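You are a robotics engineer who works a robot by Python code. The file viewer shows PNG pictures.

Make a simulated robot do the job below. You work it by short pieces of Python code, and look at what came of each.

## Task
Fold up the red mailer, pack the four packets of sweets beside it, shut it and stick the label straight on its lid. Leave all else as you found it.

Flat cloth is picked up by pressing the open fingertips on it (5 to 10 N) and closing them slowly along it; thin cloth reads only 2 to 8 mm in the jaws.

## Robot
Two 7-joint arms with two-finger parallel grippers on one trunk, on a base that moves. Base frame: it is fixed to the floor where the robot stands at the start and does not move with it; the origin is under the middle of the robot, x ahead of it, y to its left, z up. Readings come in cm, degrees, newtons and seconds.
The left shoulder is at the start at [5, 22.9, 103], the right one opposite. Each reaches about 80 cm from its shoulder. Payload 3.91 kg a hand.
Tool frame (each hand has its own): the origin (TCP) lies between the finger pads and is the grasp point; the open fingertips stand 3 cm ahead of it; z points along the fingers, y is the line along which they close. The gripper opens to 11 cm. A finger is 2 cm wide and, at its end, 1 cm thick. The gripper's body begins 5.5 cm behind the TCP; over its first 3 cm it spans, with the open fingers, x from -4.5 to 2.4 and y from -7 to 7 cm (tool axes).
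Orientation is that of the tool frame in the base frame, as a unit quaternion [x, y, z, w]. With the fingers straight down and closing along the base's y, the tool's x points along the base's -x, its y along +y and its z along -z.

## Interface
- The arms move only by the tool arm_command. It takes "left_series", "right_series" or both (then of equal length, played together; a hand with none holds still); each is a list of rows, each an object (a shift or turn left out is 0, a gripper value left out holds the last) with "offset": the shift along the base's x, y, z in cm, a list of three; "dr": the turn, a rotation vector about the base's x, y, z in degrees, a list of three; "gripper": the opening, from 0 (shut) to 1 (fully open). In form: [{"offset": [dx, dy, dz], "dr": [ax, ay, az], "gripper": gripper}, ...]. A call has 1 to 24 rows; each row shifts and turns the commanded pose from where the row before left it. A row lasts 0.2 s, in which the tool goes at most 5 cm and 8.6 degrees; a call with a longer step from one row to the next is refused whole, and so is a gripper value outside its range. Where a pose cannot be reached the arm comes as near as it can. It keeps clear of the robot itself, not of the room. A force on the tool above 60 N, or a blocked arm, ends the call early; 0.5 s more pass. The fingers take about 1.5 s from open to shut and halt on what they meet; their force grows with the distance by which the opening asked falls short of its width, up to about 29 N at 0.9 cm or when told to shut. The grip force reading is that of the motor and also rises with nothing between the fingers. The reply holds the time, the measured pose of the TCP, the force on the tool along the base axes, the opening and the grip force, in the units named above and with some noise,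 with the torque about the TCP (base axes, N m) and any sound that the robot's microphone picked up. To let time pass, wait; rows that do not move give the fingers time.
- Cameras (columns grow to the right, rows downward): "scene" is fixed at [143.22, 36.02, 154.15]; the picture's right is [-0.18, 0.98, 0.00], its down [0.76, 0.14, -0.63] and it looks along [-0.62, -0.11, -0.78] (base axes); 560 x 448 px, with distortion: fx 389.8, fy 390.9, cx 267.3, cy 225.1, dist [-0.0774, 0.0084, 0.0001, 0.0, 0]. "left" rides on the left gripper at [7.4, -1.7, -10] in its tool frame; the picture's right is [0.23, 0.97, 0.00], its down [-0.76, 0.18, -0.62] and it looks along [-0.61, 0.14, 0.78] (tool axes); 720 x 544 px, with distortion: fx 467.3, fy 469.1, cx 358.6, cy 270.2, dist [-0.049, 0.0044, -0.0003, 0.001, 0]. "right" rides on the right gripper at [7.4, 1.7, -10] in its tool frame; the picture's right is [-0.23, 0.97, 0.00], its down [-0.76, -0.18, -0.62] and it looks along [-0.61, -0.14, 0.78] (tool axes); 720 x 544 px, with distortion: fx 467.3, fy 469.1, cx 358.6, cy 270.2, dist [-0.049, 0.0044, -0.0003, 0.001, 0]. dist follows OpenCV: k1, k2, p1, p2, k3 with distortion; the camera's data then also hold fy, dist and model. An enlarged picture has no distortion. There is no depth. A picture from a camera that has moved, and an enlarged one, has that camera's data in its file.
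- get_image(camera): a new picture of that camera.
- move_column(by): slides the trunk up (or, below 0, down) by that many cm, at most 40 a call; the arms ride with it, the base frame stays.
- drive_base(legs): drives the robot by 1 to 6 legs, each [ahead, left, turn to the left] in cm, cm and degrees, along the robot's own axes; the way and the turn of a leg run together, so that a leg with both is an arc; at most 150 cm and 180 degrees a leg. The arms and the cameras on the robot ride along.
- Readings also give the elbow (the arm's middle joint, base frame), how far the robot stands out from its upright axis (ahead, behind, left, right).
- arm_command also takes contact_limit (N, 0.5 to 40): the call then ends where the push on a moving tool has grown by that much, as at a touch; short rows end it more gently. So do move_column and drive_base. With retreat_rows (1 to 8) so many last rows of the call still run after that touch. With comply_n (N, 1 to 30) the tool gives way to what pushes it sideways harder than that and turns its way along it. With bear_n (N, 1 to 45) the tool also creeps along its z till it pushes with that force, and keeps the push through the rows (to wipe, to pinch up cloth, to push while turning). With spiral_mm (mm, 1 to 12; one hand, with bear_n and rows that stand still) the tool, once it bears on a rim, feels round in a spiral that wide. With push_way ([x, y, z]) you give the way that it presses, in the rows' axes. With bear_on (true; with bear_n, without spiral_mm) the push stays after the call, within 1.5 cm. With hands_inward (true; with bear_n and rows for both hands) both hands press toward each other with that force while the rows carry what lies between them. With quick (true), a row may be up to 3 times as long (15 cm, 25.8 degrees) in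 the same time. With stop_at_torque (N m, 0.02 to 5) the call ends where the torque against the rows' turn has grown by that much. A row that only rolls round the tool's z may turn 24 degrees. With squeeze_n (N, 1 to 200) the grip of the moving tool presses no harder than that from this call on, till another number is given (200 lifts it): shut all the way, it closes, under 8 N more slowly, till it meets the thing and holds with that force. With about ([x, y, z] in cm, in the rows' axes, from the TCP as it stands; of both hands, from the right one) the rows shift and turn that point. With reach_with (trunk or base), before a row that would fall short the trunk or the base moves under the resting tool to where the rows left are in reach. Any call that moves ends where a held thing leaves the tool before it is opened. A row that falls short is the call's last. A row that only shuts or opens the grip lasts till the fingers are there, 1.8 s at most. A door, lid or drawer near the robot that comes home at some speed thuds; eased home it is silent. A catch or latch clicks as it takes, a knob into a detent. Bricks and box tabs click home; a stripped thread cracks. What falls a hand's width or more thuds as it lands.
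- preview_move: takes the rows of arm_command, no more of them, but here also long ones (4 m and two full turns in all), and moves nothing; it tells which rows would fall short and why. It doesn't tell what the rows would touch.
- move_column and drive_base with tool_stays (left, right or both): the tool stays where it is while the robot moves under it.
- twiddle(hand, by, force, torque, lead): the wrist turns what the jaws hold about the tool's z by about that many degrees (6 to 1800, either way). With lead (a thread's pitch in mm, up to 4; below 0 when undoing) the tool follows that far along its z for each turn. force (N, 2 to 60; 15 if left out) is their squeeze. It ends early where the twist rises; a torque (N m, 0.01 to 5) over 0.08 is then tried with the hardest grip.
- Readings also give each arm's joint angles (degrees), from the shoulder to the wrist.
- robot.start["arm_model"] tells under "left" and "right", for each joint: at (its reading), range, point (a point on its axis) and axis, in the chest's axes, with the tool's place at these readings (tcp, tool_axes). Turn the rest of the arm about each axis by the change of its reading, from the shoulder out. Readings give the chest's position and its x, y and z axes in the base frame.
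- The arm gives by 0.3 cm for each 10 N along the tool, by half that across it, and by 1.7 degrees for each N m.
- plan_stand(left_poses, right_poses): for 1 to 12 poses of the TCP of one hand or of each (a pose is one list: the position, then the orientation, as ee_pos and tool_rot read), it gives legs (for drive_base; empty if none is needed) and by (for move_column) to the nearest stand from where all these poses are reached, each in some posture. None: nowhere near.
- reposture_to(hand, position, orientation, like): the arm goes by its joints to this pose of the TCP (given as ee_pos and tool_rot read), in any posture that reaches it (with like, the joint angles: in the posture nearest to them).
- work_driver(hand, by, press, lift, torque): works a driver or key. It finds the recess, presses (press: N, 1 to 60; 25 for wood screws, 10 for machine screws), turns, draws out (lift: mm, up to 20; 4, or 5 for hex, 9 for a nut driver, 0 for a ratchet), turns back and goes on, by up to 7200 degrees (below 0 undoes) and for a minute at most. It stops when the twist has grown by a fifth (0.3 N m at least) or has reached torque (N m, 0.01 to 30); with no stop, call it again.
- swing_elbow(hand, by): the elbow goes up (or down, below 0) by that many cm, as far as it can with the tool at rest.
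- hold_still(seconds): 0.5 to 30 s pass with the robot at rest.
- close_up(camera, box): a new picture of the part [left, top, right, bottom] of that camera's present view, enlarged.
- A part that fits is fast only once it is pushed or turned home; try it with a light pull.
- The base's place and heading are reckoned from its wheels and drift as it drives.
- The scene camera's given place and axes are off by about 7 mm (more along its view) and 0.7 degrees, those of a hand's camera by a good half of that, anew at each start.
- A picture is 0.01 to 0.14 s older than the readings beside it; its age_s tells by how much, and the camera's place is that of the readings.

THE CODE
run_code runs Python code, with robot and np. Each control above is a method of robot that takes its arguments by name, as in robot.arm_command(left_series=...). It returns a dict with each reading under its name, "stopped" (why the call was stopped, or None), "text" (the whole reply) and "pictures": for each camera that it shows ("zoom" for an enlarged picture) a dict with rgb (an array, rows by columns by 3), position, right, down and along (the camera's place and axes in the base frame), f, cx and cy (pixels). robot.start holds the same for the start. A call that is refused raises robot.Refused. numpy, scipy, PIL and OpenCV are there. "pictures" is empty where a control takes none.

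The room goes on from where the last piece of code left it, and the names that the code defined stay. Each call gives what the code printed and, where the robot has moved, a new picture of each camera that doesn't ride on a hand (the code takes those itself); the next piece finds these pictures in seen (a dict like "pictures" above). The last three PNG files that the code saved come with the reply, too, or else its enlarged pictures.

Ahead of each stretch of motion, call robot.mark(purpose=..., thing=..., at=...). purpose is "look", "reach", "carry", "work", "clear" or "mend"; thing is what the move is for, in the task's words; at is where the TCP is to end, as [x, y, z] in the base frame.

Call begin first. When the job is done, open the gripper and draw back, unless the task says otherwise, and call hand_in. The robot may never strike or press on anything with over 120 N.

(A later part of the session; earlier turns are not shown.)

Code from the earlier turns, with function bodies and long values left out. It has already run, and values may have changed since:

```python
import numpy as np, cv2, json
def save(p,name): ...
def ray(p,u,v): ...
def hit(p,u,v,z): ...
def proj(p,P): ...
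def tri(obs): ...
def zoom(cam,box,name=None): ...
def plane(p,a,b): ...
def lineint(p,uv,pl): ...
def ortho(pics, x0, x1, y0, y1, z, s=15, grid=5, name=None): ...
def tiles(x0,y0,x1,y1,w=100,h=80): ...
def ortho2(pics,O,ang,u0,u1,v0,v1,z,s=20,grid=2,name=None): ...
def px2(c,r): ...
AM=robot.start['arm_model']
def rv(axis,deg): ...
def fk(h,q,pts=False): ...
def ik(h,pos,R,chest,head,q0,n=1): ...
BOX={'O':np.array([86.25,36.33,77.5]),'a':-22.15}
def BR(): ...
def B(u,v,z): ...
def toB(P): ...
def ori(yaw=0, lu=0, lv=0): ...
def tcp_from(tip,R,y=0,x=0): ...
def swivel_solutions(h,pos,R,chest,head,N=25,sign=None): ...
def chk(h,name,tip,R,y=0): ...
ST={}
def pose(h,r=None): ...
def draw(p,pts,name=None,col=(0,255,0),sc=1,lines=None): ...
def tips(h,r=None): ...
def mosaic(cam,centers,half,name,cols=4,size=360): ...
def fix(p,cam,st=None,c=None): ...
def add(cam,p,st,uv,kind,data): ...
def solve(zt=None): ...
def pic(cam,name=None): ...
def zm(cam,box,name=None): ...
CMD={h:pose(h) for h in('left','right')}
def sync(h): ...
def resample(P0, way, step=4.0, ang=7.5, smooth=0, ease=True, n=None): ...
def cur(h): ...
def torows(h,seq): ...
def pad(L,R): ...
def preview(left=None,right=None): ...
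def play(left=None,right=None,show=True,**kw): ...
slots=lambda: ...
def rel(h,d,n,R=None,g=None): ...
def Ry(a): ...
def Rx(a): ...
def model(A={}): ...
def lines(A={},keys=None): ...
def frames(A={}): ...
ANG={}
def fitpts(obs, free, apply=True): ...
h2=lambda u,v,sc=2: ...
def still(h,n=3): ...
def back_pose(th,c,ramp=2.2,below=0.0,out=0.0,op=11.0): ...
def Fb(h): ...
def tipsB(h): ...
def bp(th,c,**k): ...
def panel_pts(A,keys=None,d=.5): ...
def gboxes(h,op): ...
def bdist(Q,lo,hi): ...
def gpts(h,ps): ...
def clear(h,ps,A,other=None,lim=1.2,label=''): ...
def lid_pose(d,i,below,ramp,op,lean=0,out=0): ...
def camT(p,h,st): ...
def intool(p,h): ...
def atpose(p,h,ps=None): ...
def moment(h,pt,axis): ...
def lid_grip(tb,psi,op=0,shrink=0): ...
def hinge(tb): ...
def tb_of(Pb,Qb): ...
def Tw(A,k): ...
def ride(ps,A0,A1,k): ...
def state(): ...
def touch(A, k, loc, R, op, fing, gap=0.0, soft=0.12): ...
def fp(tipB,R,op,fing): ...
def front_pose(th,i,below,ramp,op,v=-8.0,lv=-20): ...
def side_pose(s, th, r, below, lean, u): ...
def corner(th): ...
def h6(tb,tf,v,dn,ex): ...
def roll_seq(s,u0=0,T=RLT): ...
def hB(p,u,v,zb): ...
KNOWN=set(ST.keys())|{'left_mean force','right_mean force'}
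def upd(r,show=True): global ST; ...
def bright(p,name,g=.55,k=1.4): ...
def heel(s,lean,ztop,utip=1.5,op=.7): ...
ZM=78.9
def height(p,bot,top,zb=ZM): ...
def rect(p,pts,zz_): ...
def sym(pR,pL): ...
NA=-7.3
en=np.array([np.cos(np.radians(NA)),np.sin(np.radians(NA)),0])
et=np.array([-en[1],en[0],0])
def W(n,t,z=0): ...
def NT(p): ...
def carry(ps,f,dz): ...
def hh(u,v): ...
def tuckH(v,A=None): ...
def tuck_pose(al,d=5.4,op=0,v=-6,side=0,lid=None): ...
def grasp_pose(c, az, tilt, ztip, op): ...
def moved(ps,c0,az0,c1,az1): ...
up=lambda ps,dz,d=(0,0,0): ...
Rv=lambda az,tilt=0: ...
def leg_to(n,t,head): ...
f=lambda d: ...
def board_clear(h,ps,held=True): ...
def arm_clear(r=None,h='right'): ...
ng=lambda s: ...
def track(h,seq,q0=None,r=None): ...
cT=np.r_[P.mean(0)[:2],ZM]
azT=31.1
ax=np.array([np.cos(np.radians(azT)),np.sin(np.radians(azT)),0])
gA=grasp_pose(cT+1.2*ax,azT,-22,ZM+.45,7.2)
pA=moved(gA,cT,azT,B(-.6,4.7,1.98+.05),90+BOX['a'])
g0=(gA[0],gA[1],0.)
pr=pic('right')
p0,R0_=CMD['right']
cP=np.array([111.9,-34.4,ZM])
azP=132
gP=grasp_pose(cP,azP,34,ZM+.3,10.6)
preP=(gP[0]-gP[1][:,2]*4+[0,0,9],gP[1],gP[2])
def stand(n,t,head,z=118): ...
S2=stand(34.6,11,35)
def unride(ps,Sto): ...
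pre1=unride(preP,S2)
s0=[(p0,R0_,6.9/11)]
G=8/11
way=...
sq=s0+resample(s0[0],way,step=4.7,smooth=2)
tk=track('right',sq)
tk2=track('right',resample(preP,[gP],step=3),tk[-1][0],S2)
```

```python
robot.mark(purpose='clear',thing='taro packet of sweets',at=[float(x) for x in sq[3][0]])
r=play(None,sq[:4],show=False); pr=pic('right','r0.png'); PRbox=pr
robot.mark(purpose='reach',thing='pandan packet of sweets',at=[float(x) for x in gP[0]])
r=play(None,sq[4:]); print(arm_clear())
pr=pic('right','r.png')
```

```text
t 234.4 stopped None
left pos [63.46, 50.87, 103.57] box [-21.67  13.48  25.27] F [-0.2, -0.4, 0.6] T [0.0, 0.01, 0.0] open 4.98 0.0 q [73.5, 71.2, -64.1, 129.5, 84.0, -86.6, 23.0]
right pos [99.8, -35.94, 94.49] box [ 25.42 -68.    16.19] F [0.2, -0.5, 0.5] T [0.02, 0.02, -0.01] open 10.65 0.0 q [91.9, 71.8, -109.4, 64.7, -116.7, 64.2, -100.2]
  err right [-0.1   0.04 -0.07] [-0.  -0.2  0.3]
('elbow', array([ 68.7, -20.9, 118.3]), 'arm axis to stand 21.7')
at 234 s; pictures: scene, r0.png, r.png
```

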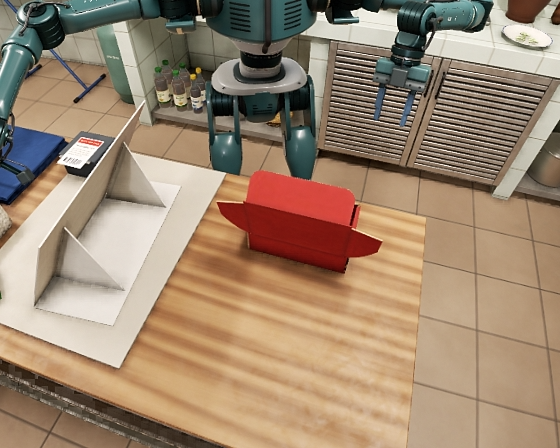

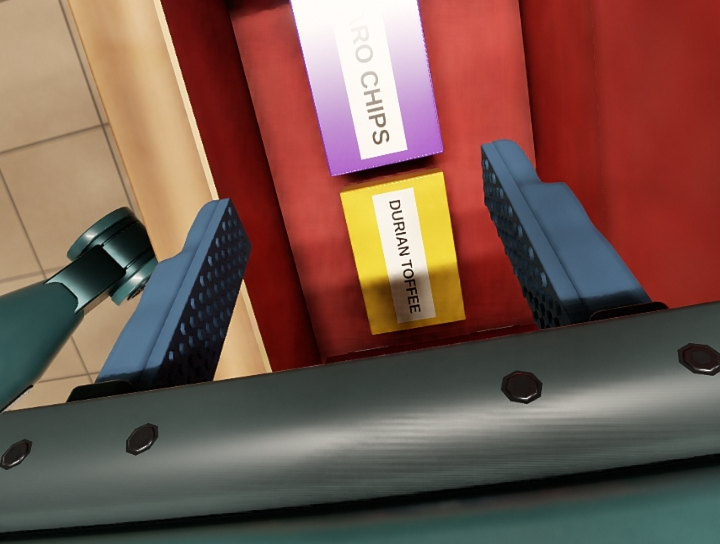

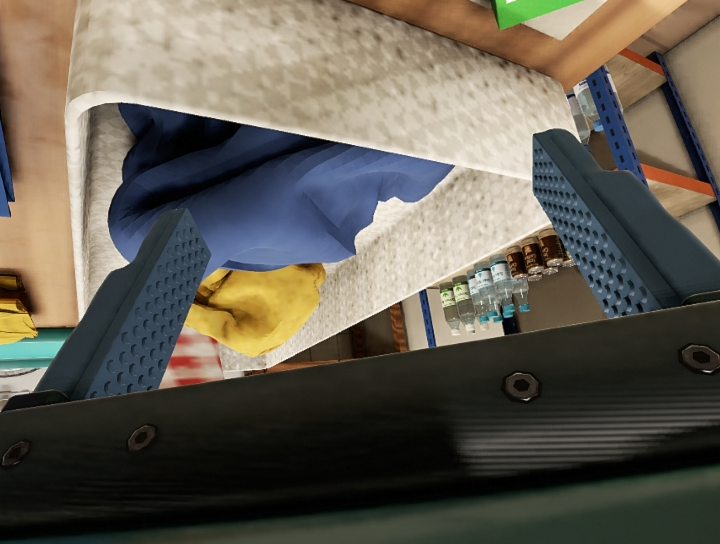

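```python
zc=zm('right',[470,0,630,120],'z1.png')
print(hit(pr,500,29,ZM+1.98),hit(pr,583,0,ZM+1.98),hit(pr,498,0,ZM+1.98))
lg=leg_to(34.6,11,35); print(lg)
r=upd(robot.drive_base(legs=[lg])); sync('left'); sync('right')
x,y,h=r['robot x, y, heading']; print(NT(np.array([x,y,0])),h-NA,NT(pose('right')[0]),arm_clear())
pr=pic('right','r.png')
```

```text
[110.84 -39.16  80.88] [113.86 -36.46  80.88] [109.6  -37.69  80.88]
[-1.5992903638843354, -8.34260113674108, 10.2]
NEW 237.9 {'stops so far': 1, 'stopped in leg 1': "the robot was blocked (the scanner: something stands in the base's way); the commanded pose is now the measured one"}
t 237.9 stopped stopped in leg 1: the robot was blocked (the scanner: something stands in the base's way); the commanded pose is now the measured one
left pos [61.03, 49.35, 103.59] box [-23.89  11.66  25.29] F [-0.7, -0.2, -0.5] T [0.0, 0.03, -0.03] open 4.98 0.1 q [73.5, 71.2, -64.1, 129.5, 84.0, -86.6, 23.0]
right pos [104.58, -34.06, 94.31] box [ 29.92 -65.53  16.01] F [-0.4, -0.6, 0.5] T [0.01, -0.01, 0.03] open 10.65 0.1 q [91.8, 71.8, -109.5, 64.7, -116.7, 64.1, -100.0]
['stops so far: 1', "stopped in leg 1: the robot was blocked (the scanner: something stands in the base's way); the commanded pose is now the measured one"]
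[33.29 15.58  0.  ] 29.7 [108.06 -20.5   94.31] ('elbow', array([ 72.5, -21.3, 118. ]), 'arm axis to stand 20.3')
at 238 s; pictures: scene, z1.png, r.png
```

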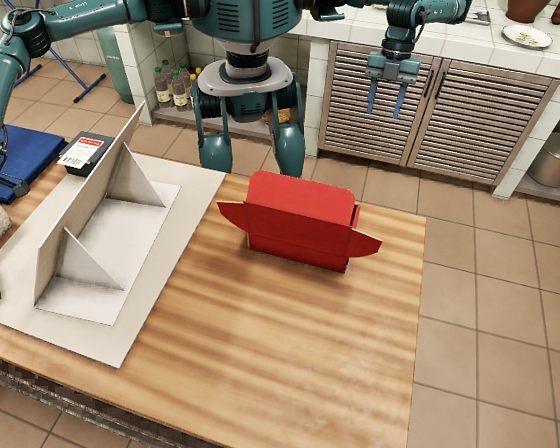

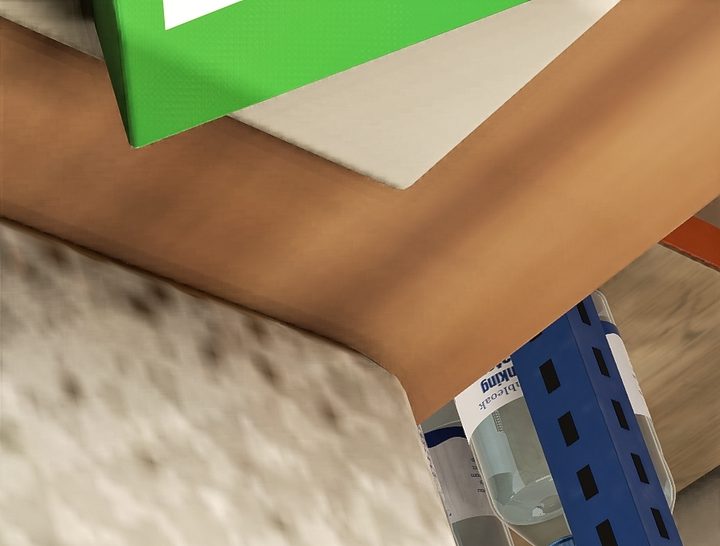

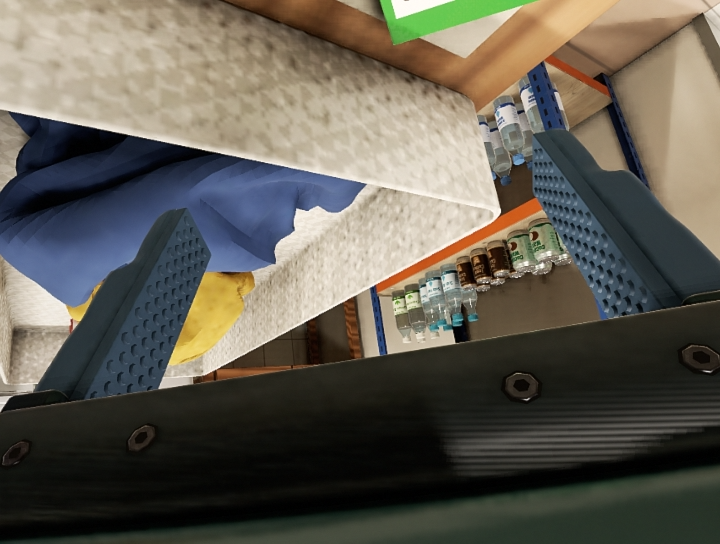

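```python
P=np.array([hit(pr,*q,ZM+1.98) for q in [(393,44),(538,0),(379,0)]]); print(P.round(2))
S2=stand(32.7,11.5,50)
cP=np.array([112.06,-34.35,ZM]); gP=grasp_pose(cP,132,32,ZM+.3,10.6)
tk=track('right',[pose('right')+(1,)]*2+resample(cur('right'),[gP],step=3),None,dict(ST,**S2)); print(tk[1],tk[-1])
lg=leg_to(32.7,11.5,50); print(lg)
robot.mark(purpose='reach',thing='pandan packet of sweets',at=[float(x) for x in gP[0]])
r=upd(robot.drive_base(legs=[lg],tool_stays='right')); sync('left'); sync('right')
x,y,h=r['robot x, y, heading']; print(NT(np.array([x,y,0])),h-NA,NT(pose('right')[0]),arm_clear())
pr=pic('right','r.png')
```

```text
[[110.82 -38.96  80.88]
 [116.17 -34.18  80.88]
 [108.87 -36.86  80.88]]
(array([  91.,  104., -105.,   79., -122.,   67.,  -98.]), array([ 73.3, -23.2, 117.4]), 20.0, np.float64(0.0)) (array([  69.,   77., -119.,   41.,  -89.,   38., -110.]), array([ 81.3, -12.5, 114. ]), 14.4, np.float64(0.0))
[-3.0815638913415118, -2.7654601063029567, 20.300000000000004]
NEW 241.3 {'stops so far': 1}
t 241.3 stopped None
left pos [45.33, 51.95, 103.65] box [-39.79  12.24  25.35] F [0.4, 1.0, -0.4] T [0.03, -0.01, 0.01] open 4.98 0.0 q [73.7, 71.1, -64.0, 129.4, 84.1, -86.7, 23.0]
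right pos [104.28, -34.8, 94.44] box [ 29.72 -66.3   16.14] F [-0.1, -0.7, -0.6] T [-0.02, 0.04, 0.02] open 10.65 0.0 q [90.4, 102.8, -105.2, 78.0, -121.8, 66.9, -97.9]
['stops so far: 1']
[32.21 11.04  0.  ] 49.599999999999994 [107.86 -21.27  94.44] ('elbow', array([ 73.2, -23.6, 117.4]), 'arm axis to stand 21.0')
at 241 s; pictures: scene, r.png
```

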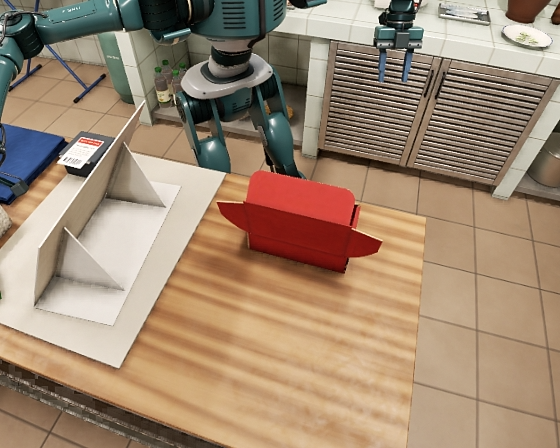

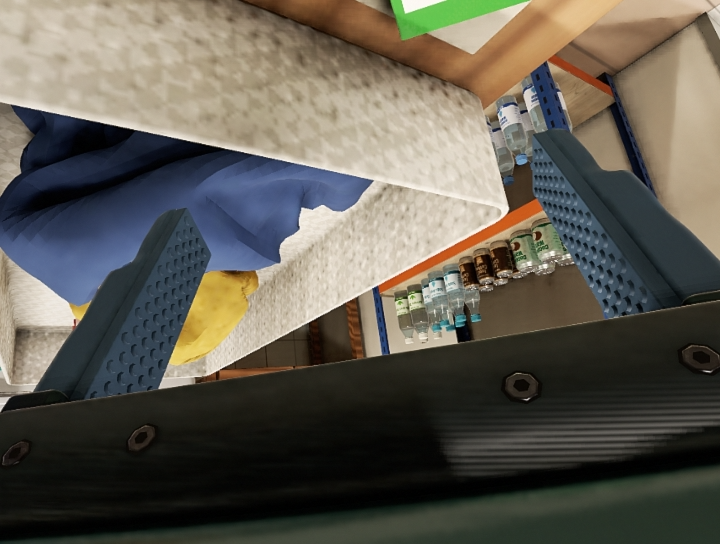

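```python
c0=hit(pr,402,39,ZM+1.98); print(c0)
cP=c0+4.25*np.array([np.cos(np.radians(42)),np.sin(np.radians(42)),0])+2.72*np.array([np.cos(np.radians(132)),np.sin(np.radians(132)),0]); cP[2]=ZM; print(cP)
gP=grasp_pose(cP,132,33,ZM+.3,10.6); preP=(gP[0]-gP[1][:,2]*3+[0,0,1.5],gP[1],gP[2])
sq=resample(cur('right'),[(preP[0]+[-1.5,1,4],gP[1],gP[2]),preP],step=3.5,smooth=1)
print([board_clear('right',p_,False) for p_ in sq+[gP]]); tk=track('right',sq+[gP]); print([o[2] for o in tk],tk[-1])
t=preview(None,sq+[gP])['text']
if 'every row' in t:
    r=play(None,sq); print(arm_clear()); pr=pic('right','r.png')
```

```text
[110.94 -39.15  80.88]
[112.27 -34.28  78.9 ]
[('cam', np.float64(9.2)), ('cam', np.float64(7.6)), ('cam', np.float64(6.1)), ('cam', np.float64(5.0)), ('cam', np.float64(4.6)), ('cam', np.float64(3.6))]
[19.5, 17.9, 16.5, 15.5, 15.0, 14.0] (array([  67.,   75., -115.,   40.,  -91.,   39., -109.]), array([ 81.1, -12.5, 113.6]), 14.0, np.float64(0.0))
preview: every row is in reach
NEW 242.7 {'stops so far': 1}
t 242.7 stopped None
left pos [45.33, 51.97, 103.64] box [-39.79  12.26  25.34] F [0.6, 0.8, -0.4] T [0.0, -0.02, 0.01] open 4.98 0.1 q [73.7, 71.1, -64.0, 129.4, 84.1, -86.7, 23.0]
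right pos [110.41, -32.05, 86.17] box [ 35.45 -62.79   7.87] F [0.2, -0.2, -0.1] T [-0.02, 0.0, -0.04] open 10.65 0.1 q [78.4, 83.1, -115.3, 54.0, -106.0, 46.8, -100.8]
['stops so far: 1']
  err right [ 0.01  0.13 -0.11] [-0.3 -0.3 -0.2]
('elbow', array([ 80. , -16. , 116.4]), 'arm axis to stand 15.0')
at 243 s; pictures: scene, r.png
```

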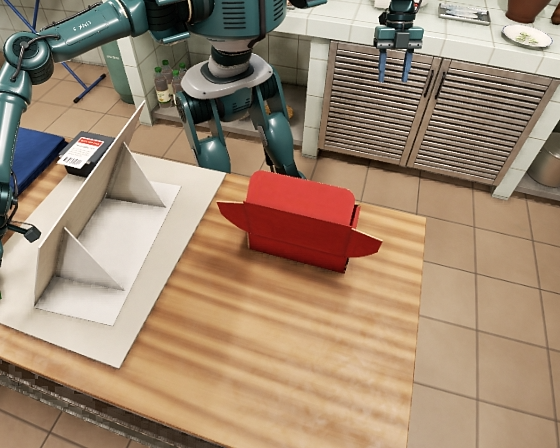

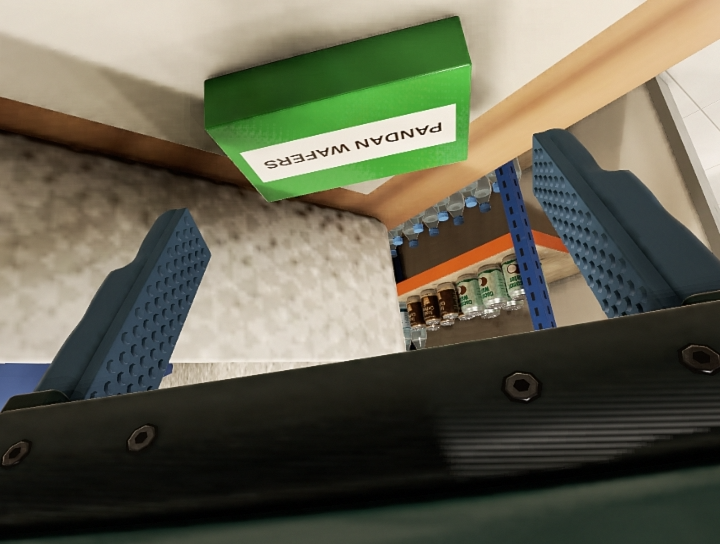

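```python
KNOWN.add('stops so far')
print(height(pr,(458,16),(471,63)),height(pr,(204,81),(205,129)))
P=rect(pr,[(205,129),(471,63),(467,159),(269,202)],ZM+1.98)
d=(P[1]-P[0])+(P[2]-P[3]); azP=np.degrees(np.arctan2(d[1],d[0]))+90
P0b=np.array([hit(pr,204,81,ZM),hit(pr,458,16,ZM)]); print(P0b.round(2),azP)
cP=np.r_[P.mean(0)[:2],ZM]
ax=np.array([np.cos(np.radians(azP)),np.sin(np.radians(azP)),0])
gP=grasp_pose(cP,azP,33,ZM+.35,10.6)
print(cP,gP[0]); t=preview(None,[gP])['text']
```

```text
(array([113.71, -29.54,  78.9 ]), np.float64(1.8900000000000001), np.float64(0.01)) (array([107.32, -35.35,  78.9 ]), np.float64(1.95), np.float64(0.01))
[[107.32 -35.31  80.88]
 [113.62 -29.46  80.88]
 [117.39 -33.59  80.88]
 [111.1  -39.43  80.88]]
 sides [8.6  5.59 8.58 5.59] ang [  42.9  -47.6 -137.1  132.6] centre [112.36 -34.45  80.88]
[[107.32 -35.35  78.9 ]
 [113.71 -29.54  78.9 ]] 132.8706983907889
[112.36 -34.45  78.9 ] [111.55 -33.57  82.31]
preview: every row is in reach
at 243 s; pictures: scene
```

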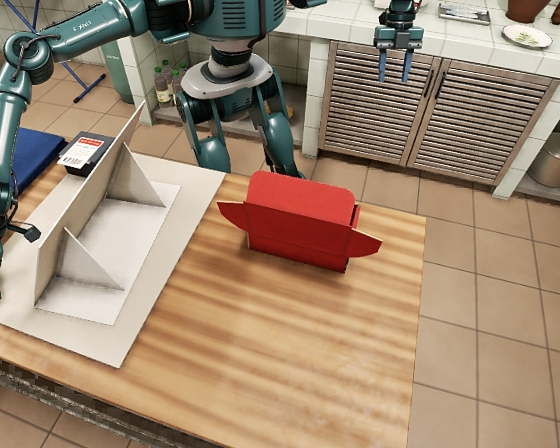

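```python
robot.mark(purpose='reach',thing='pandan packet of sweets',at=[float(x) for x in gP[0]])
r=play(None,resample(cur('right'),[gP],step=2.5)+[(gP[0],gP[1],0.)])
pr=pic('right','r.png')
def dust_pose(s,phi,psi,lam=18,a=24.3,d=5.0,op=0.):
    n='dL' if s>0 else 'dR'; A=dict(ANG); A[n]=phi; A['lid']=180-psi-A['b']
    Rw,t=Tw(A,n); c,sn=np.cos(np.radians(lam)),np.sin(np.radians(lam))
    z=np.array([-c,-s*sn,0]); x=np.array([-s*sn,c,0]); R=Rw@np.array([x,np.cross(z,x),z]).T
    return (Rw@np.array([a,s*(10.5+d),-.14])+t-3*R[:,2],R,op/11),A
def dust_path(s,psi0=100,psi1=36,**k):
    return [dust_pose(s,ph,ps,**k)[0] for ph,ps in [(p_,psi0-p_*.1) for p_ in np.linspace(0,96,13)]+[(93,q) for q in np.linspace(psi0-9.6,psi1,9)[1:]]]
qL=ST['left_joint angles']; qR=[79.6,-2.1,-110.0,61.1,-95.7,80.5,-23.2]
for n_,z_ in ((29,118),(32,118),(29,108),(32,108)):
    S3=stand(n_,45,0,z_)
    for h,s,q in (('left',1,qL),('right',-1,qR)):
        pth=dust_path(s); tk=track(h,pth,q,S3)
        print(n_,z_,h,'err',max(o[3] for o in tk),'start',tk[0][0],'mid',tk[12][0],'end',tk[-1][0],'stand',min(o[2] for o in tk))
```

```text
t 245.4 stopped None
left pos [45.34, 51.98, 103.63] box [-39.79  12.27  25.33] F [0.0, 0.2, 0.3] T [0.01, 0.03, -0.01] open 4.98 0.0 q [73.7, 71.1, -64.0, 129.4, 84.1, -86.7, 23.0]
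right pos [111.67, -33.55, 82.28] box [ 36.89 -64.12   3.98] F [0.2, -0.5, 0.1] T [-0.03, 0.01, -0.02] open 8.45 13.9 q [66.7, 74.5, -115.9, 38.3, -89.7, 37.7, -110.5]
['stops so far: 1']
  err right [ 0.12  0.04 -0.03] [-0.2 -0.4  0. ]
29 118 left err 0.0 start [ 79.  21. -68.  47.  90. -98. -63.] mid [ 72.  27. -70.  98.  59. -97.  70.] end [  49.   35. -100.  120.  -28.  -89.  103.] stand 50.4
29 118 right err 2.58 start [ 86.  22. -87.  47. -73.  90. -64.] mid [  92.   29.  -96.   98. -106.   81.   77.] end [  94.    3. -145.  119. -162.   99.  152.] stand 14.0
32 118 left err 0.0 start [ 76.  27. -67.  61.  92. -97. -56.] mid [ 71.  30. -71. 106.  59. -99.  74.] end [  50.   35. -105.  123.  -30.  -95.  104.] stand 50.4
32 118 right err 2.5 start [ 86.  29. -87.  61. -73.  88. -57.] mid [  92.   32.  -96.  106. -107.   82.   82.] end [  92.    1. -145.  123. -162.  105.  154.] stand 12.8
29 108 left err 0.0 start [  89.   19.  -65.   44.   92. -107.  -60.] mid [  85.   26.  -69.   97.   70. -104.   70.] end [  66.   36. -100.  133.  -12.  -99.  100.] stand 50.4
29 108 right err 0.0 start [ 95.  21. -85.  44. -71. 100. -62.] mid [105.  29. -94.  96. -94.  86.  74.] end [ 112.    7. -145.  133. -162.   96.  153.] stand 11.1
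32 108 left err 0.0 start [  86.   26.  -64.   59.   95. -106.  -52.] mid [  85.   29.  -69.  104.   72. -105.   75.] end [  68.   35. -106.  137.  -13. -105.  103.] stand 50.4
32 108 right err 0.0 start [ 95.  28. -84.  59. -70.  98. -54.] mid [105.  31. -94. 104. -94.  87.  78.] end [ 109.    7. -143.  137. -162.  103.  153.] stand 9.2
at 245 s; pictures: scene, r.png
```

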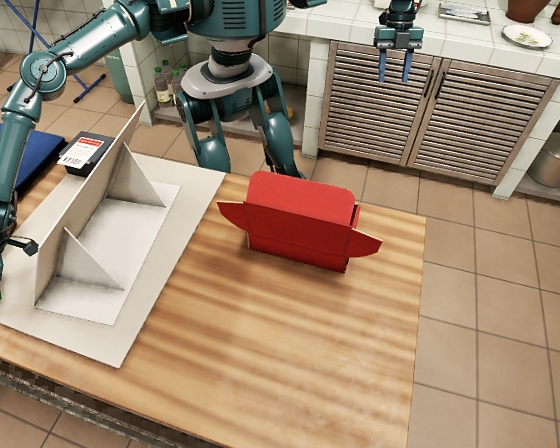

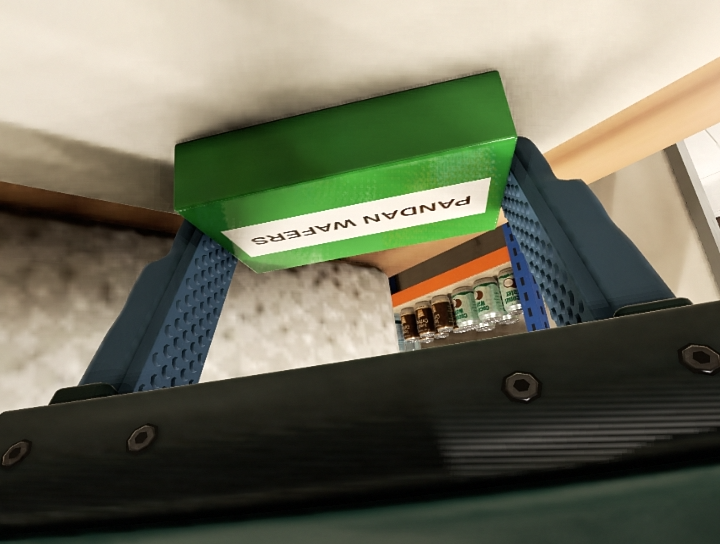

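```python
lo,hi=np.array(AM['right']['range']).T
import time
t0=time.time()
pthR=dust_path(-1)[::2]; pthL=dust_path(1)[::2]
for z_ in (118,110):
  for n_,t_,hd in ((28,45,0),(29,52,0),(29,38,0),(30,55,-15),(28,50,-15),(27,35,15),(26,42,15),(26,50,10)):
    S3=stand(n_,t_,hd,z_)
    tk=track('right',pthR,qR,S3); tl=track('left',pthL,qL,S3)
    nb=[i for i,o in enumerate(tk) if o[0][4]<=-161 or o[3]>0.05]
    print(z_,n_,t_,hd,'errR',max(o[3] for o in tk),'errL',max(o[3] for o in tl),'first limit row',nb[:1],'endR',tk[-1][0],'j4 start',tk[0][0][3],tl[0][0][3],'stand',min(o[2] for o in tk))
print(time.time()-t0)
```

```text
118 28 45 0 errR 2.6 errL 0.0 first limit row [9] endR [  95.    3. -145.  117. -162.   97.  151.] j4 start 41.0 41.0 stand 14.4
118 29 52 0 errR 5.36 errL 0.0 first limit row [9] endR [  96.   13. -145.  123. -162.   98.  148.] j4 start 45.0 44.0 stand 16.0
118 29 38 0 errR 0.0 errL 0.0 first limit row [9] endR [  92.   -7. -145.  112. -162.   99.  154.] j4 start 44.0 45.0 stand 12.7
118 30 55 -15 errR 21.1 errL 0.0 first limit row [0] endR [ 101.    2. -145.  117. -162.   84.  145.] j4 start 8.0 73.0 stand 19.7
118 28 50 -15 errR 8.76 errL 0.0 first limit row [0] endR [ 100.   -5. -145.  111. -162.   83.  148.] j4 start 8.0 67.0 stand 19.8
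118 27 35 15 errR 0.0 errL 18.93 first limit row [9] endR [  89.    7. -142.  115. -162.  106.  153.] j4 start 61.0 8.0 stand 11.4
118 26 42 15 errR 2.23 errL 7.14 first limit row [9] endR [  92.   15. -145.  121. -162.  105.  154.] j4 start 60.0 8.0 stand 12.8
118 26 50 10 errR 5.2 errL 6.53 first limit row [9] endR [  94.   22. -145.  124. -162.  101.  149.] j4 start 50.0 8.0 stand 15.5
110 28 45 0 errR 0.58 errL 0.0 first limit row [9] endR [ 109.    6. -145.  129. -162.   95.  152.] j4 start 39.0 39.0 stand 12.2
110 29 52 0 errR 3.47 errL 0.0 first limit row [9] endR [ 110.   18. -145.  135. -162.   95.  146.] j4 start 43.0 42.0 stand 14.0
110 29 38 0 errR 0.0 errL 0.0 first limit row [10] endR [  98.    4. -132.  123. -162.  102.  141.] j4 start 43.0 43.0 stand 9.9
110 30 55 -15 errR 21.27 errL 0.0 first limit row [0] endR [ 115.    5. -145.  127. -162.   81.  147.] j4 start 8.0 72.0 stand 19.6
110 28 50 -15 errR 8.43 errL 0.0 first limit row [0] endR [ 114.   -3. -145.  121. -162.   80.  152.] j4 start 8.0 67.0 stand 19.5
110 27 35 15 errR 0.0 errL 23.56 first limit row [10] endR [  94.   16. -130.  126. -162.  110.  140.] j4 start 60.0 8.0 stand 7.9
110 26 42 15 errR 0.5 errL 6.81 first limit row [9] endR [ 105.   20. -145.  133. -162.  105.  151.] j4 start 59.0 8.0 stand 9.1
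110 26 50 10 errR 3.52 errL 6.2 first limit row [9] endR [ 108.   28. -145.  136. -162.   99.  144.] j4 start 49.0 8.0 stand 13.2
43.23681712150574
at 245 s; pictures: none, as the robot has not moved
```

```python
pP=moved(gP,cP,azP,B(-.6,-5.0,1.98+.05),90+BOX['a'])
clear('right',(pP[0],pP[1],9.3/11),ANG,None,lim=2.0,label='place')
pthR=dust_path(-1,psi1=38)[::2]; pthL=dust_path(1,psi1=38)[::2]
for n_,t_,hd in ((32,38,5),(32,38,2),(32,36,4),(31.5,39,0)):
    S3=stand(n_,t_,hd,118)
    tp=track('right',[pP],qR,S3)
    tk=track('right',pthR,qR,S3); tl=track('left',pthL,qL,S3)
    print(n_,t_,hd,'place',tp[0],'\n   errR',max(o[3] for o in tk),'errL',max(o[3] for o in tl),'endR',tk[-1][0],'endL',tl[-1][0],'j4 start',tk[0][0][3],tl[0][0][3],'stand',min(o[2] for o in tk))
```

```text
place zmin 2.4 f-/f 1.19; F-/f 0.74; body/f 1.74; body/lid 1.72; cam/beL 1.96; cam/iL 1.74
32 38 5 place (array([  80.,  -11., -115.,   56.,  -94.,   97.,  -16.]), array([ 67.6,  26. , 112. ]), 22.8, np.float64(0.0)) 
   errR 0.0 errL 0.0 endR [  90.   -1. -142.  120. -162.  107.  153.] endL [ 40.  47. -90. 127. -31. -78.  96.] j4 start 67.0 50.0 stand 11.0
32 38 2 place (array([  79.,  -16., -115.,   51.,  -95.,   97.,  -19.]), array([ 66.1,  26.5, 111.6]), 23.5, np.float64(0.0)) 
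   errR 0.0 errL 0.0 endR [  90.   -4. -142.  118. -162.  105.  152.] endL [ 39.  50. -90. 128. -32. -80.  98.] j4 start 62.0 56.0 stand 11.1
32 36 4 place (array([  78.,  -17., -115.,   47.,  -95.,   98.,  -19.]), array([ 66.1,  26.3, 111.3]), 23.2, np.float64(0.0)) 
   errR 0.0 errL 0.0 endR [  88.   -3. -139.  117. -162.  107.  149.] endL [ 36.  52. -86. 128. -32. -74.  97.] j4 start 64.0 51.0 stand 9.8
31.5 39 0 place (array([  79.,  -17., -116.,   48.,  -96.,   97.,  -21.]), array([ 64.8,  27. , 111.5]), 24.3, np.float64(0.0)) 
   errR 0.0 errL 0.0 endR [  92.   -5. -144.  118. -162.  102.  154.] endL [ 40.  49. -91. 128. -32. -82.  99.] j4 start 57.0 58.0 stand 11.9
at 245 s; pictures: none, as the robot has not moved
```

```python
S3=stand(32,38,4)
pP=moved(gP,cP,azP,B(-.25,-5.0,1.98+.05),90+BOX['a'])
hov=(W(72,36,97.5),pP[1],0.); h1=unride(hov,S3); print(NT(h1[0]))
g0=(gP[0],gP[1],0.)
way=[up(g0,6,-1*en),(W(105,-16,98),Rv(133,33),0.),(W(93,-8,112),Rv(132,30),0.),(W(83,3,114),Rv(131,28),0.),(W(73,17,112),Rv(130,29),0.),(W(66,29,104),Rv(129,32),0.),h1]
sq=resample(g0,way,step=4.7,smooth=2)
print([board_clear('right',(p_[0],p_[1],8.5/11))[1] for p_ in sq]); print(len(sq))
tk=track('right',sq); print([o[2] for o in tk]); print(tk[-1],max(o[3] for o in tk))
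PLp=pose('left'); OL=(PLp[0],PLp[1],5/11)
for p_ in sq[-4:]: clear('right',(p_[0],p_[1],.77),ANG,OL,lim=3,label=str(toB(p_[0]).round(1)))
t=preview(None,sq[::2]+[sq[-1]])['text']
```

```text
[61.62 38.22 97.5 ]
[np.float64(5.1), np.float64(6.3), np.float64(7.2), np.float64(7.7), np.float64(7.9), np.float64(7.9), np.float64(7.8), np.float64(7.8), np.float64(8.2), np.float64(6.4), np.float64(3.8), np.float64(1.7), np.float64(1.8), np.float64(2.2), np.float64(4.0), np.float64(5.5), np.float64(7.2), np.float64(10.0), np.float64(13.5), np.float64(17.5), np.float64(21.6), np.float64(25.2), np.float64(28.2)]
23
[15.6, 16.8, 17.6, 18.1, 18.4, 18.9, 20.1, 21.7, 22.8, 22.8, 22.9, 22.9, 23.3, 23.5, 23.6, 23.7, 23.2, 21.0, 19.2, 19.2, 19.2, 19.1, 19.1]
(array([-64., 145.,  64., 122., -82.,  77.,  -6.]), array([ 81.2,   7.9, 129. ]), 19.1, np.float64(13.59)) 13.59
[-12.3 -15.5  25.3] zmin 22.2 
[-14.  -12.1  22.9] zmin 19.9 
[-15.4  -9.2  20.9] zmin 17.8 
[-16.5  -6.8  19.2] zmin 16.1 
preview: right hand would fall short: row 10, 11, 12, 13 (row 10: joint 1, 2 at its end (1 is at the shoulder); short by 1.9 cm and 0.0 degrees; another posture of the arm reaches the last pose; with reach_with the robot looks for a place from which the rows are in reach)
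at 245 s; pictures: scene
```

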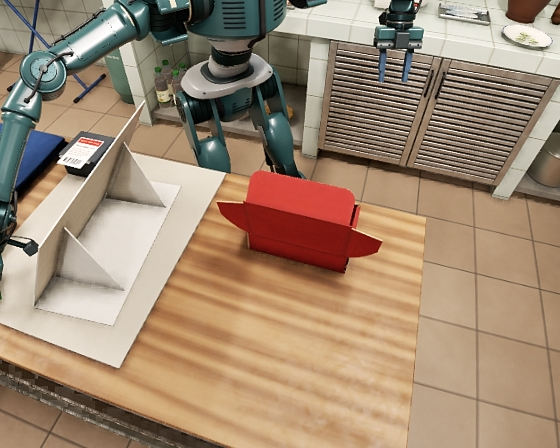

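```python
way=[up(g0,6,-.5*en),(W(113,-17,98),Rv(133,31),0.),(W(111,-9,111.5),Rv(133,28),0.),(W(106,4,114.5),Rv(132,26),0.),(W(96,16,113),Rv(131,27),0.),(W(80,27,106),Rv(130,30),0.),h1]
sq=resample(g0,way,step=4.8,smooth=2)
print([float(board_clear('right',(p_[0],p_[1],8.5/11))[1]) for p_ in sq]); print(len(sq))
tk=track('right',sq); print([o[2] for o in tk]); print([tuple(o[0][:3].astype(int)) for o in tk[::3]]); print(tk[-1],max(o[3] for o in tk))
for p_ in sq[-9:]: clear('right',(p_[0],p_[1],.77),ANG,OL,lim=6,label=str(toB(p_[0]).round(1)))
t=preview(None,sq[:24])['text']
tk2=track('right',resample(hov,[up(pP,8),pP]),tk[-1][0],S3); print(tk2[0],tk2[-1])
```

```text
[5.3, 6.9, 8.4, 9.4, 9.9, 9.8, 9.7, 7.6, 4.4, 2.3, 2.3, 2.9, 4.4, 5.4, 6.5, 8.6, 11.2, 14.0, 16.9, 19.8, 22.8, 25.7, 28.2]
23
[15.8, 17.4, 19.0, 20.1, 20.4, 20.2, 19.9, 19.6, 19.2, 18.8, 18.5, 18.6, 18.6, 18.5, 18.1, 17.7, 17.2, 16.8, 16.6, 16.6, 16.9, 17.5, 18.0]
[(np.int64(74), np.int64(81), np.int64(-114)), (np.int64(91), np.int64(93), np.int64(-98)), (np.int64(102), np.int64(88), np.int64(-86)), (np.int64(104), np.int64(77), np.int64(-84)), (np.int64(115), np.int64(67), np.int64(-101)), (np.int64(111), np.int64(53), np.int64(-103)), (np.int64(103), np.int64(33), np.int64(-103)), (np.int64(96), np.int64(10), np.int64(-103))]
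(array([  94.,    5., -103.,   91.,  -86.,  110.,   -0.]), array([ 73.6,  23.4, 120. ]), 18.0, np.float64(0.0)) 0.0
[ 11.8 -24.9  32. ] zmin 28.9 
[  8.1 -22.3  30.4] zmin 27.3 
[  4.4 -19.8  28.8] zmin 25.7 
[  0.6 -17.4  27.1] zmin 24.0 f+/t 5.58; F+/t 5.13
[ -3.2 -15.   25.4] zmin 22.3 
[ -7.  -12.6  23.6] zmin 20.5 
[-10.7 -10.4  21.9] zmin 18.8 
[-13.9  -8.4  20.4] zmin 17.3 
[-16.5  -6.8  19.2] zmin 16.1 
preview: every row is in reach
(array([  93.,    3., -104.,   86.,  -88.,  109.,   -3.]), array([ 69.5,  18.2, 119.3]), 19.7, np.float64(0.0)) (array([  79.,  -13., -113.,   53.,  -97.,   98.,  -18.]), array([ 67. ,  26.1, 111.3]), 22.8, np.float64(0.0))
at 245 s; pictures: scene
```

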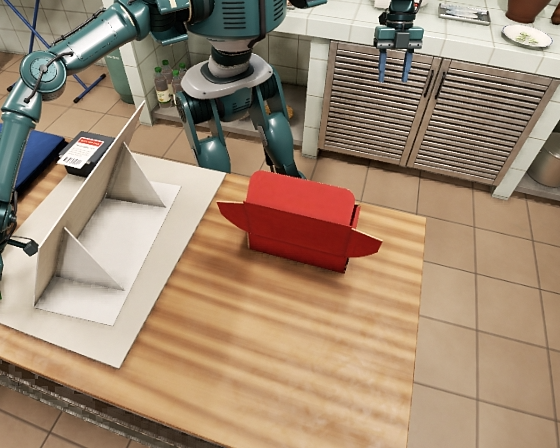

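```python
robot.mark(purpose='carry',thing='pandan packet of sweets',at=[float(x) for x in pP[0]])
r=play(None,ng(sq)); print(arm_clear())
if not r['stopped'] and r['right_opening']>8:
    lg=leg_to(31.8,38,4); print(lg)
    r=upd(robot.drive_base(legs=[lg])); sync('left'); sync('right')
    x,y,h=r['robot x, y, heading']; print(NT(np.array([x,y,0])),h-NA,NT(pose('right')[0]),arm_clear())
pr=pic('right'); draw(pr,None,'r.png',lines=lines(ANG,['base','f','b','iR','sR','dR']))
pl=pic('left'); draw(pl,None,'l.png',lines=lines(ANG,['base','f','b','iL','sL','dL','lid']))
S=pic('scene'); draw(S,np.vstack([tips('right'),tips('left')]),'s.png',sc=2,lines=lines(ANG,['t','dL','dR']));
```

```text
t 250.6 stopped None
left pos [45.36, 51.96, 103.64] box [-39.76  12.25  25.34] F [-0.5, -0.3, -0.1] T [-0.01, -0.03, 0.03] open 4.98 0.0 q [73.6, 71.1, -64.1, 129.5, 84.0, -86.7, 23.0]
right pos [65.74, 30.09, 97.65] box [-16.76  -6.84  19.35] F [0.7, -0.5, -1.6] T [0.0, 0.02, 0.0] open 8.45 13.8 q [103.7, 1.0, -114.0, 90.7, -76.4, 99.7, -2.2]
['stops so far: 1']
  err right [-0.24 -0.02  0.15] [-0.1  0.3  0.1]
('elbow', array([ 71.9,  24.2, 124.9]), 'arm axis to stand 20.3')
[12.107590452624864, 24.89822551381493, -45.599999999999994]
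t 253.4 stopped None
left pos [76.57, 57.0, 103.59] box [-9.45 21.23 25.29] F [-0.2, 0.0, 0.0] T [0.02, 0.02, 0.01] open 4.98 0.1 q [73.6, 71.1, -64.1, 129.4, 84.0, -86.7, 23.0]
right pos [75.66, 27.03, 97.5] box [-6.54 -8.62 19.2 ] F [-0.1, 0.3, -0.3] T [0.01, 0.01, 0.02] open 8.45 14.0 q [103.7, 1.0, -114.0, 90.7, -76.5, 99.7, -2.2]
['stops so far: 1']
[31.92 37.61  0.  ] 4.4 [71.61 36.42 97.5 ] ('elbow', array([ 69. ,  18.7, 125.1]), 'arm axis to stand 24.2')
at 253 s; pictures: scene, r.png, l.png, s.png
```

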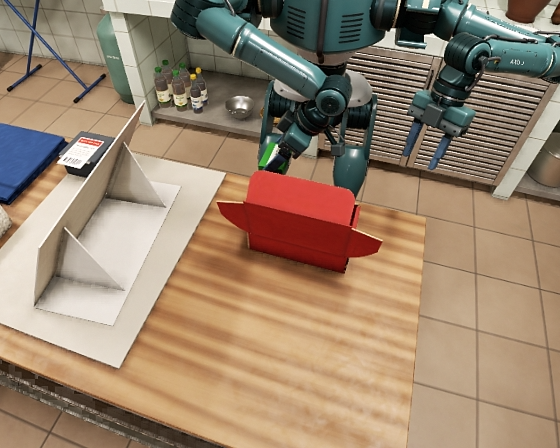

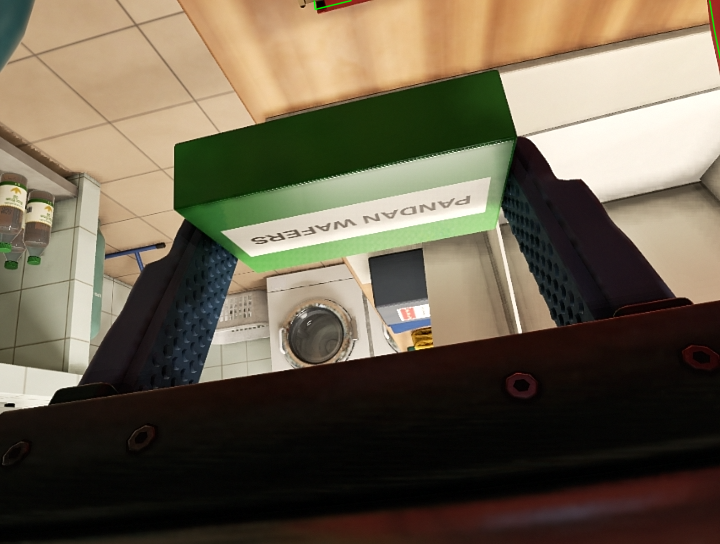

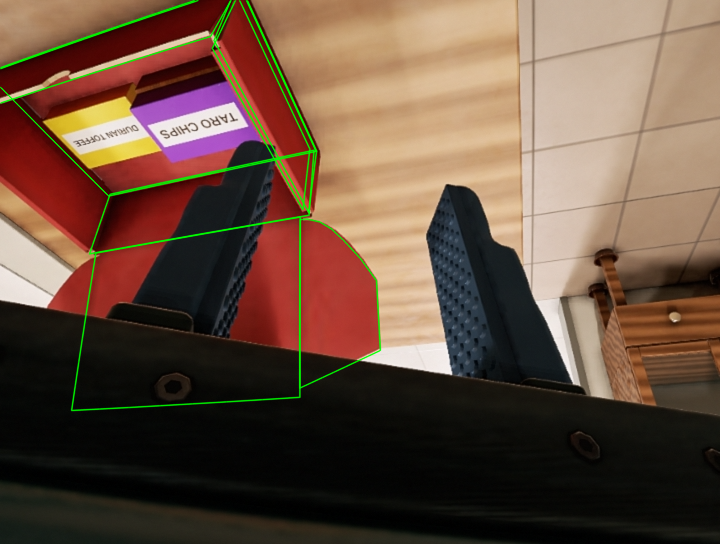

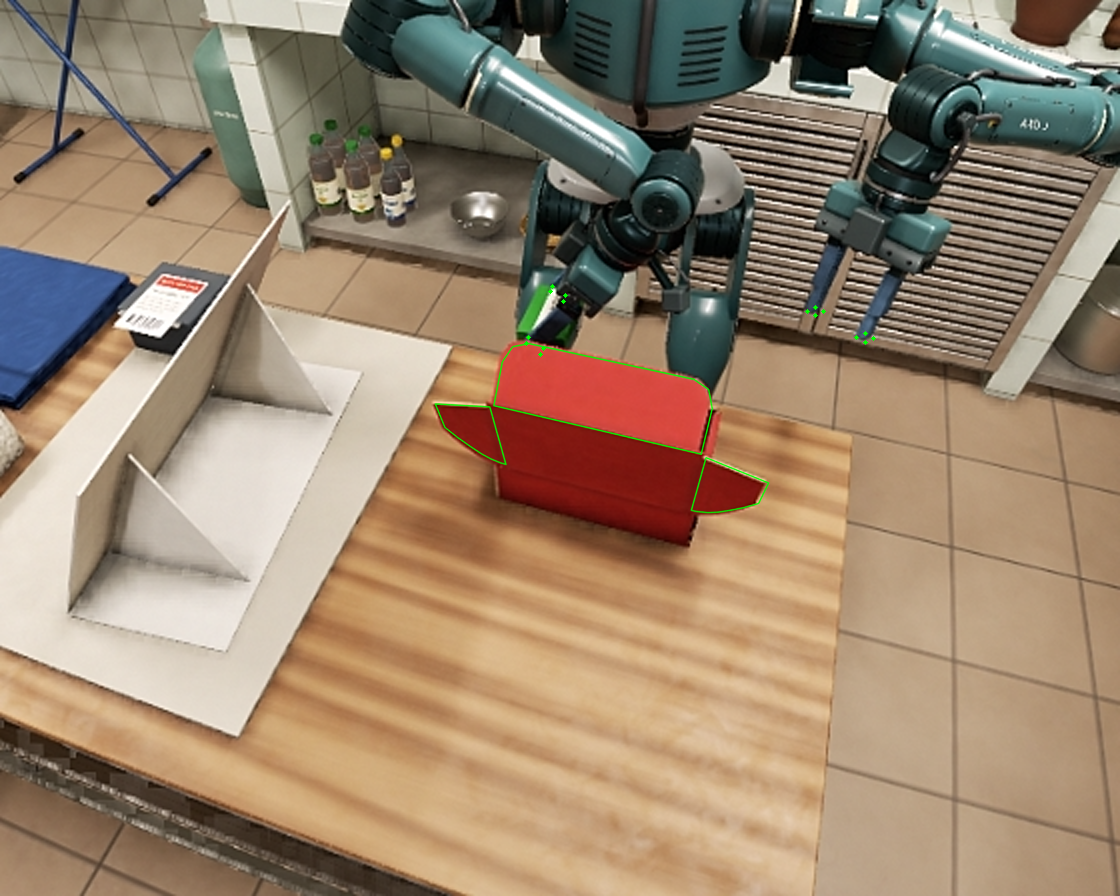

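```python
sq=resample(cur('right'),[up(pP,10,-1.0*en),up(pP,5.5),up(pP,.8)],step=3.8,smooth=1)
PLp=pose('left'); OL=(PLp[0],PLp[1],5/11)
for p_ in sq: clear('right',(p_[0],p_[1],.77),ANG,OL,lim=1.5,label=str(toB(p_[0]).round(1)))
t=preview(None,sq+[pP])['text']
if 'every row' in t:
    r=play(None,ng(sq))
    pl=pic('left','l0.png')
    if not r['stopped'] and abs(r['right_force'][2])<2.5:
        r=play(None,[(pP[0]+[0,0,dz],pP[1],None) for dz in (.35,-.05,-.45)],contact_limit=3)
    zm('left',[0,0,400,300],'z1.png')
```

```text
[-5.1 -7.3 18.2] zmin 15.1 
[-3.2 -5.6 16.7] zmin 13.6 
[-1.4 -4.2 14.5] zmin 11.4 
[-0.5 -3.8 11.4] zmin 8.4 
[-0.3 -3.8  8.4] zmin 5.4 
[-0.3 -3.8  6.2] zmin 3.2 
preview: every row is in reach
t 255.1 stopped None
left pos [76.49, 57.05, 103.59] box [-9.53 21.27 25.29] F [-0.1, 0.8, 0.0] T [0.02, -0.03, 0.0] open 4.98 0.0 q [73.6, 71.1, -64.1, 129.5, 84.0, -86.6, 23.0]
right pos [82.38, 31.03, 84.52] box [-0.38 -3.79  6.22] F [-0.1, 0.1, 0.6] T [0.02, -0.01, 0.02] open 8.45 13.4 q [84.3, -14.4, -122.6, 54.0, -85.4, 93.2, -17.0]
['stops so far: 1']
  err right [-0.13  0.01 -0.02] [-0.   0.1  0.1]
NEW 256.4 {'stopped in row 3 (right hand)': "the force on the tool changed by as much as was asked; the commanded pose now lies on the row's line, as far along as the tool got"}
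t 256.4 stopped stopped in row 3 (right hand): the force on the tool changed by as much as was asked; the commanded pose now lies on the row's line, as far along as the tool got
left pos [76.47, 57.06, 103.58] box [-9.56 21.27 25.28] F [0.1, 0.4, 0.0] T [0.0, -0.02, -0.01] open 4.98 0.0 q [73.3, 71.2, -64.2, 129.5, 83.7, -86.4, 23.0]
right pos [82.56, 31.03, 83.63] box [-0.2  -3.77  5.33] F [-0.2, 0.4, 1.6] T [-0.03, -0.01, -0.02] open 8.45 13.5 q [81.6, -14.4, -120.9, 51.9, -88.8, 93.9, -17.6]
['stops so far: 1', "stopped in row 3 (right hand): the force on the tool changed by as much as was asked; the commanded pose now lies on the row's line, as far along as the tool got"]
at 256 s; pictures: scene, l0.png, z1.png
```

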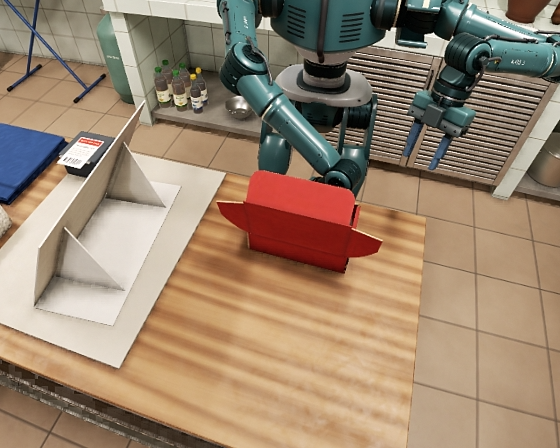

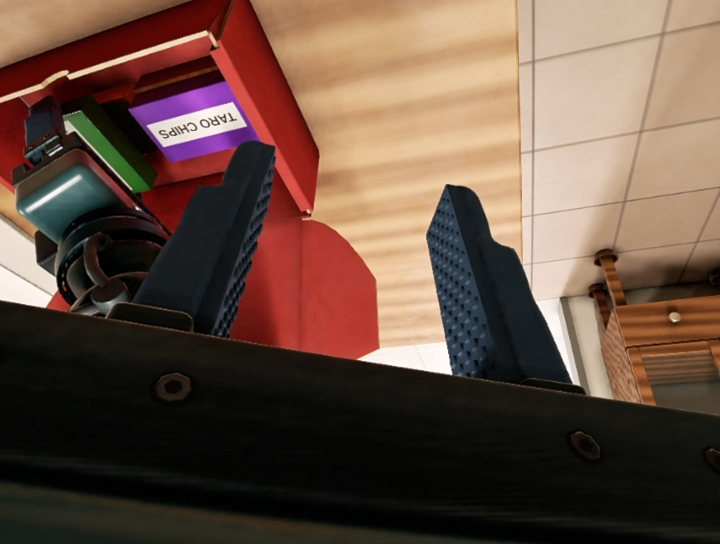

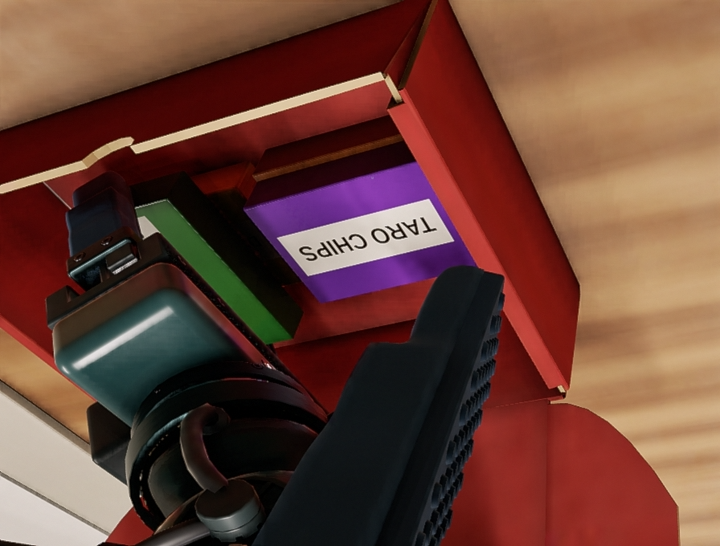

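```python
sync('right'); sync('left'); p0,R0_=CMD['right']
psi_now=180-ANG['b']-ANG['lid']; print(psi_now)
def pre_dust(s,back=4.5):
    g=dust_pose(s,0,102,op=4.5)[0]; return (g[0]-g[1][:,2]*back,g[1],g[2]),g
preR,gR=pre_dust(-1); preL,gL=pre_dust(1)
print(toB(preR[0]),toB(gR[0]),toB(preL[0]))
s0=[(p0,R0_,9.5/11)]
wayR=[(p0+[0,0,5],R0_,9.5/11),(B(-.8,-6,16),Rv(82.7,24),8/11),(B(.5,-13,22),Rv(82.7,4),6/11),(B(5,-18.5,25),ori(-90,4,-14),4.5/11),preR]
sR=s0+resample(s0[0],wayR,step=4,smooth=1)
sL=[cur('left')]*3+resample(cur('left'),[(B(2,20,26),ori(-70,0,14),4.5/11),preL],n=len(sR)-3,smooth=1)
for a_,b_ in zip(sR,sL): 
    clear('right',a_,ANG,b_,lim=1.5,label='R '+str(toB(a_[0]).round(1))); clear('left',b_,ANG,None,lim=1.5,label='   L '+str(toB(b_[0]).round(1)))
tk=track('right',sR+[gR]); print([o[2] for o in tk],tk[-1])
t=preview(sL+[gL],sR+[gR])['text']
```

```text
105.22953545652668
[ 11.56 -17.82  23.57] [ 10.67 -16.43  19.38] [11.56 17.82 23.57]
R [-0.2 -3.8  5.3] zmin 2.3 f-/f 1.49; F-/f 1.04; body/lid 1.34
   L [-9.6 21.3 25.3] zmin 22.0 
R [-0.2 -3.8  7.7] zmin 4.6 F-/f 1.15
   L [-9.6 21.3 25.3] zmin 22.0 
R [-0.4 -4.3 11. ] zmin 7.9 
   L [-9.6 21.3 25.3] zmin 22.0 
R [-0.5 -5.6 14.4] zmin 11.2 
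   L [-8.2 21.1 25.4] zmin 22.1 
R [-0.4 -7.6 17.2] zmin 14.0 body/t 0.66
   L [-6.3 20.9 25.5] zmin 22.3 
R [ -0.1 -10.   19.5] zmin 16.3 body/t 0.28
   L [-4.2 20.7 25.6] zmin 22.4 
R [  0.7 -12.5  21.4] zmin 18.3 body/t 1.45
   L [-2.  20.4 25.7] zmin 22.5 
R [  2.  -14.7  22.9] zmin 19.8 
   L [ 0.2 20.2 25.9] zmin 22.5 
R [  3.8 -16.7  24. ] zmin 20.7 
   L [ 2.8 19.8 25.7] zmin 22.2 
R [  6.3 -17.9  24.4] zmin 21.0 
   L [ 6.1 19.1 25. ] zmin 21.4 
R [  9.2 -18.1  24.1] zmin 20.4 
   L [ 9.3 18.3 24.1] zmin 20.4 
R [ 11.6 -17.8  23.6] zmin 19.8 
   L [11.6 17.8 23.6] zmin 19.8 
[24.2, 24.1, 23.6, 22.0, 20.5, 19.3, 18.7, 18.0, 17.1, 16.2, 15.3, 14.8, 12.8] (array([ 89.,  27., -95.,  62., -67.,  83., -51.]), array([ 68.1,   5.4, 117.9]), 12.8, np.float64(0.0))
preview: every row is in reach
at 256 s; pictures: scene
```

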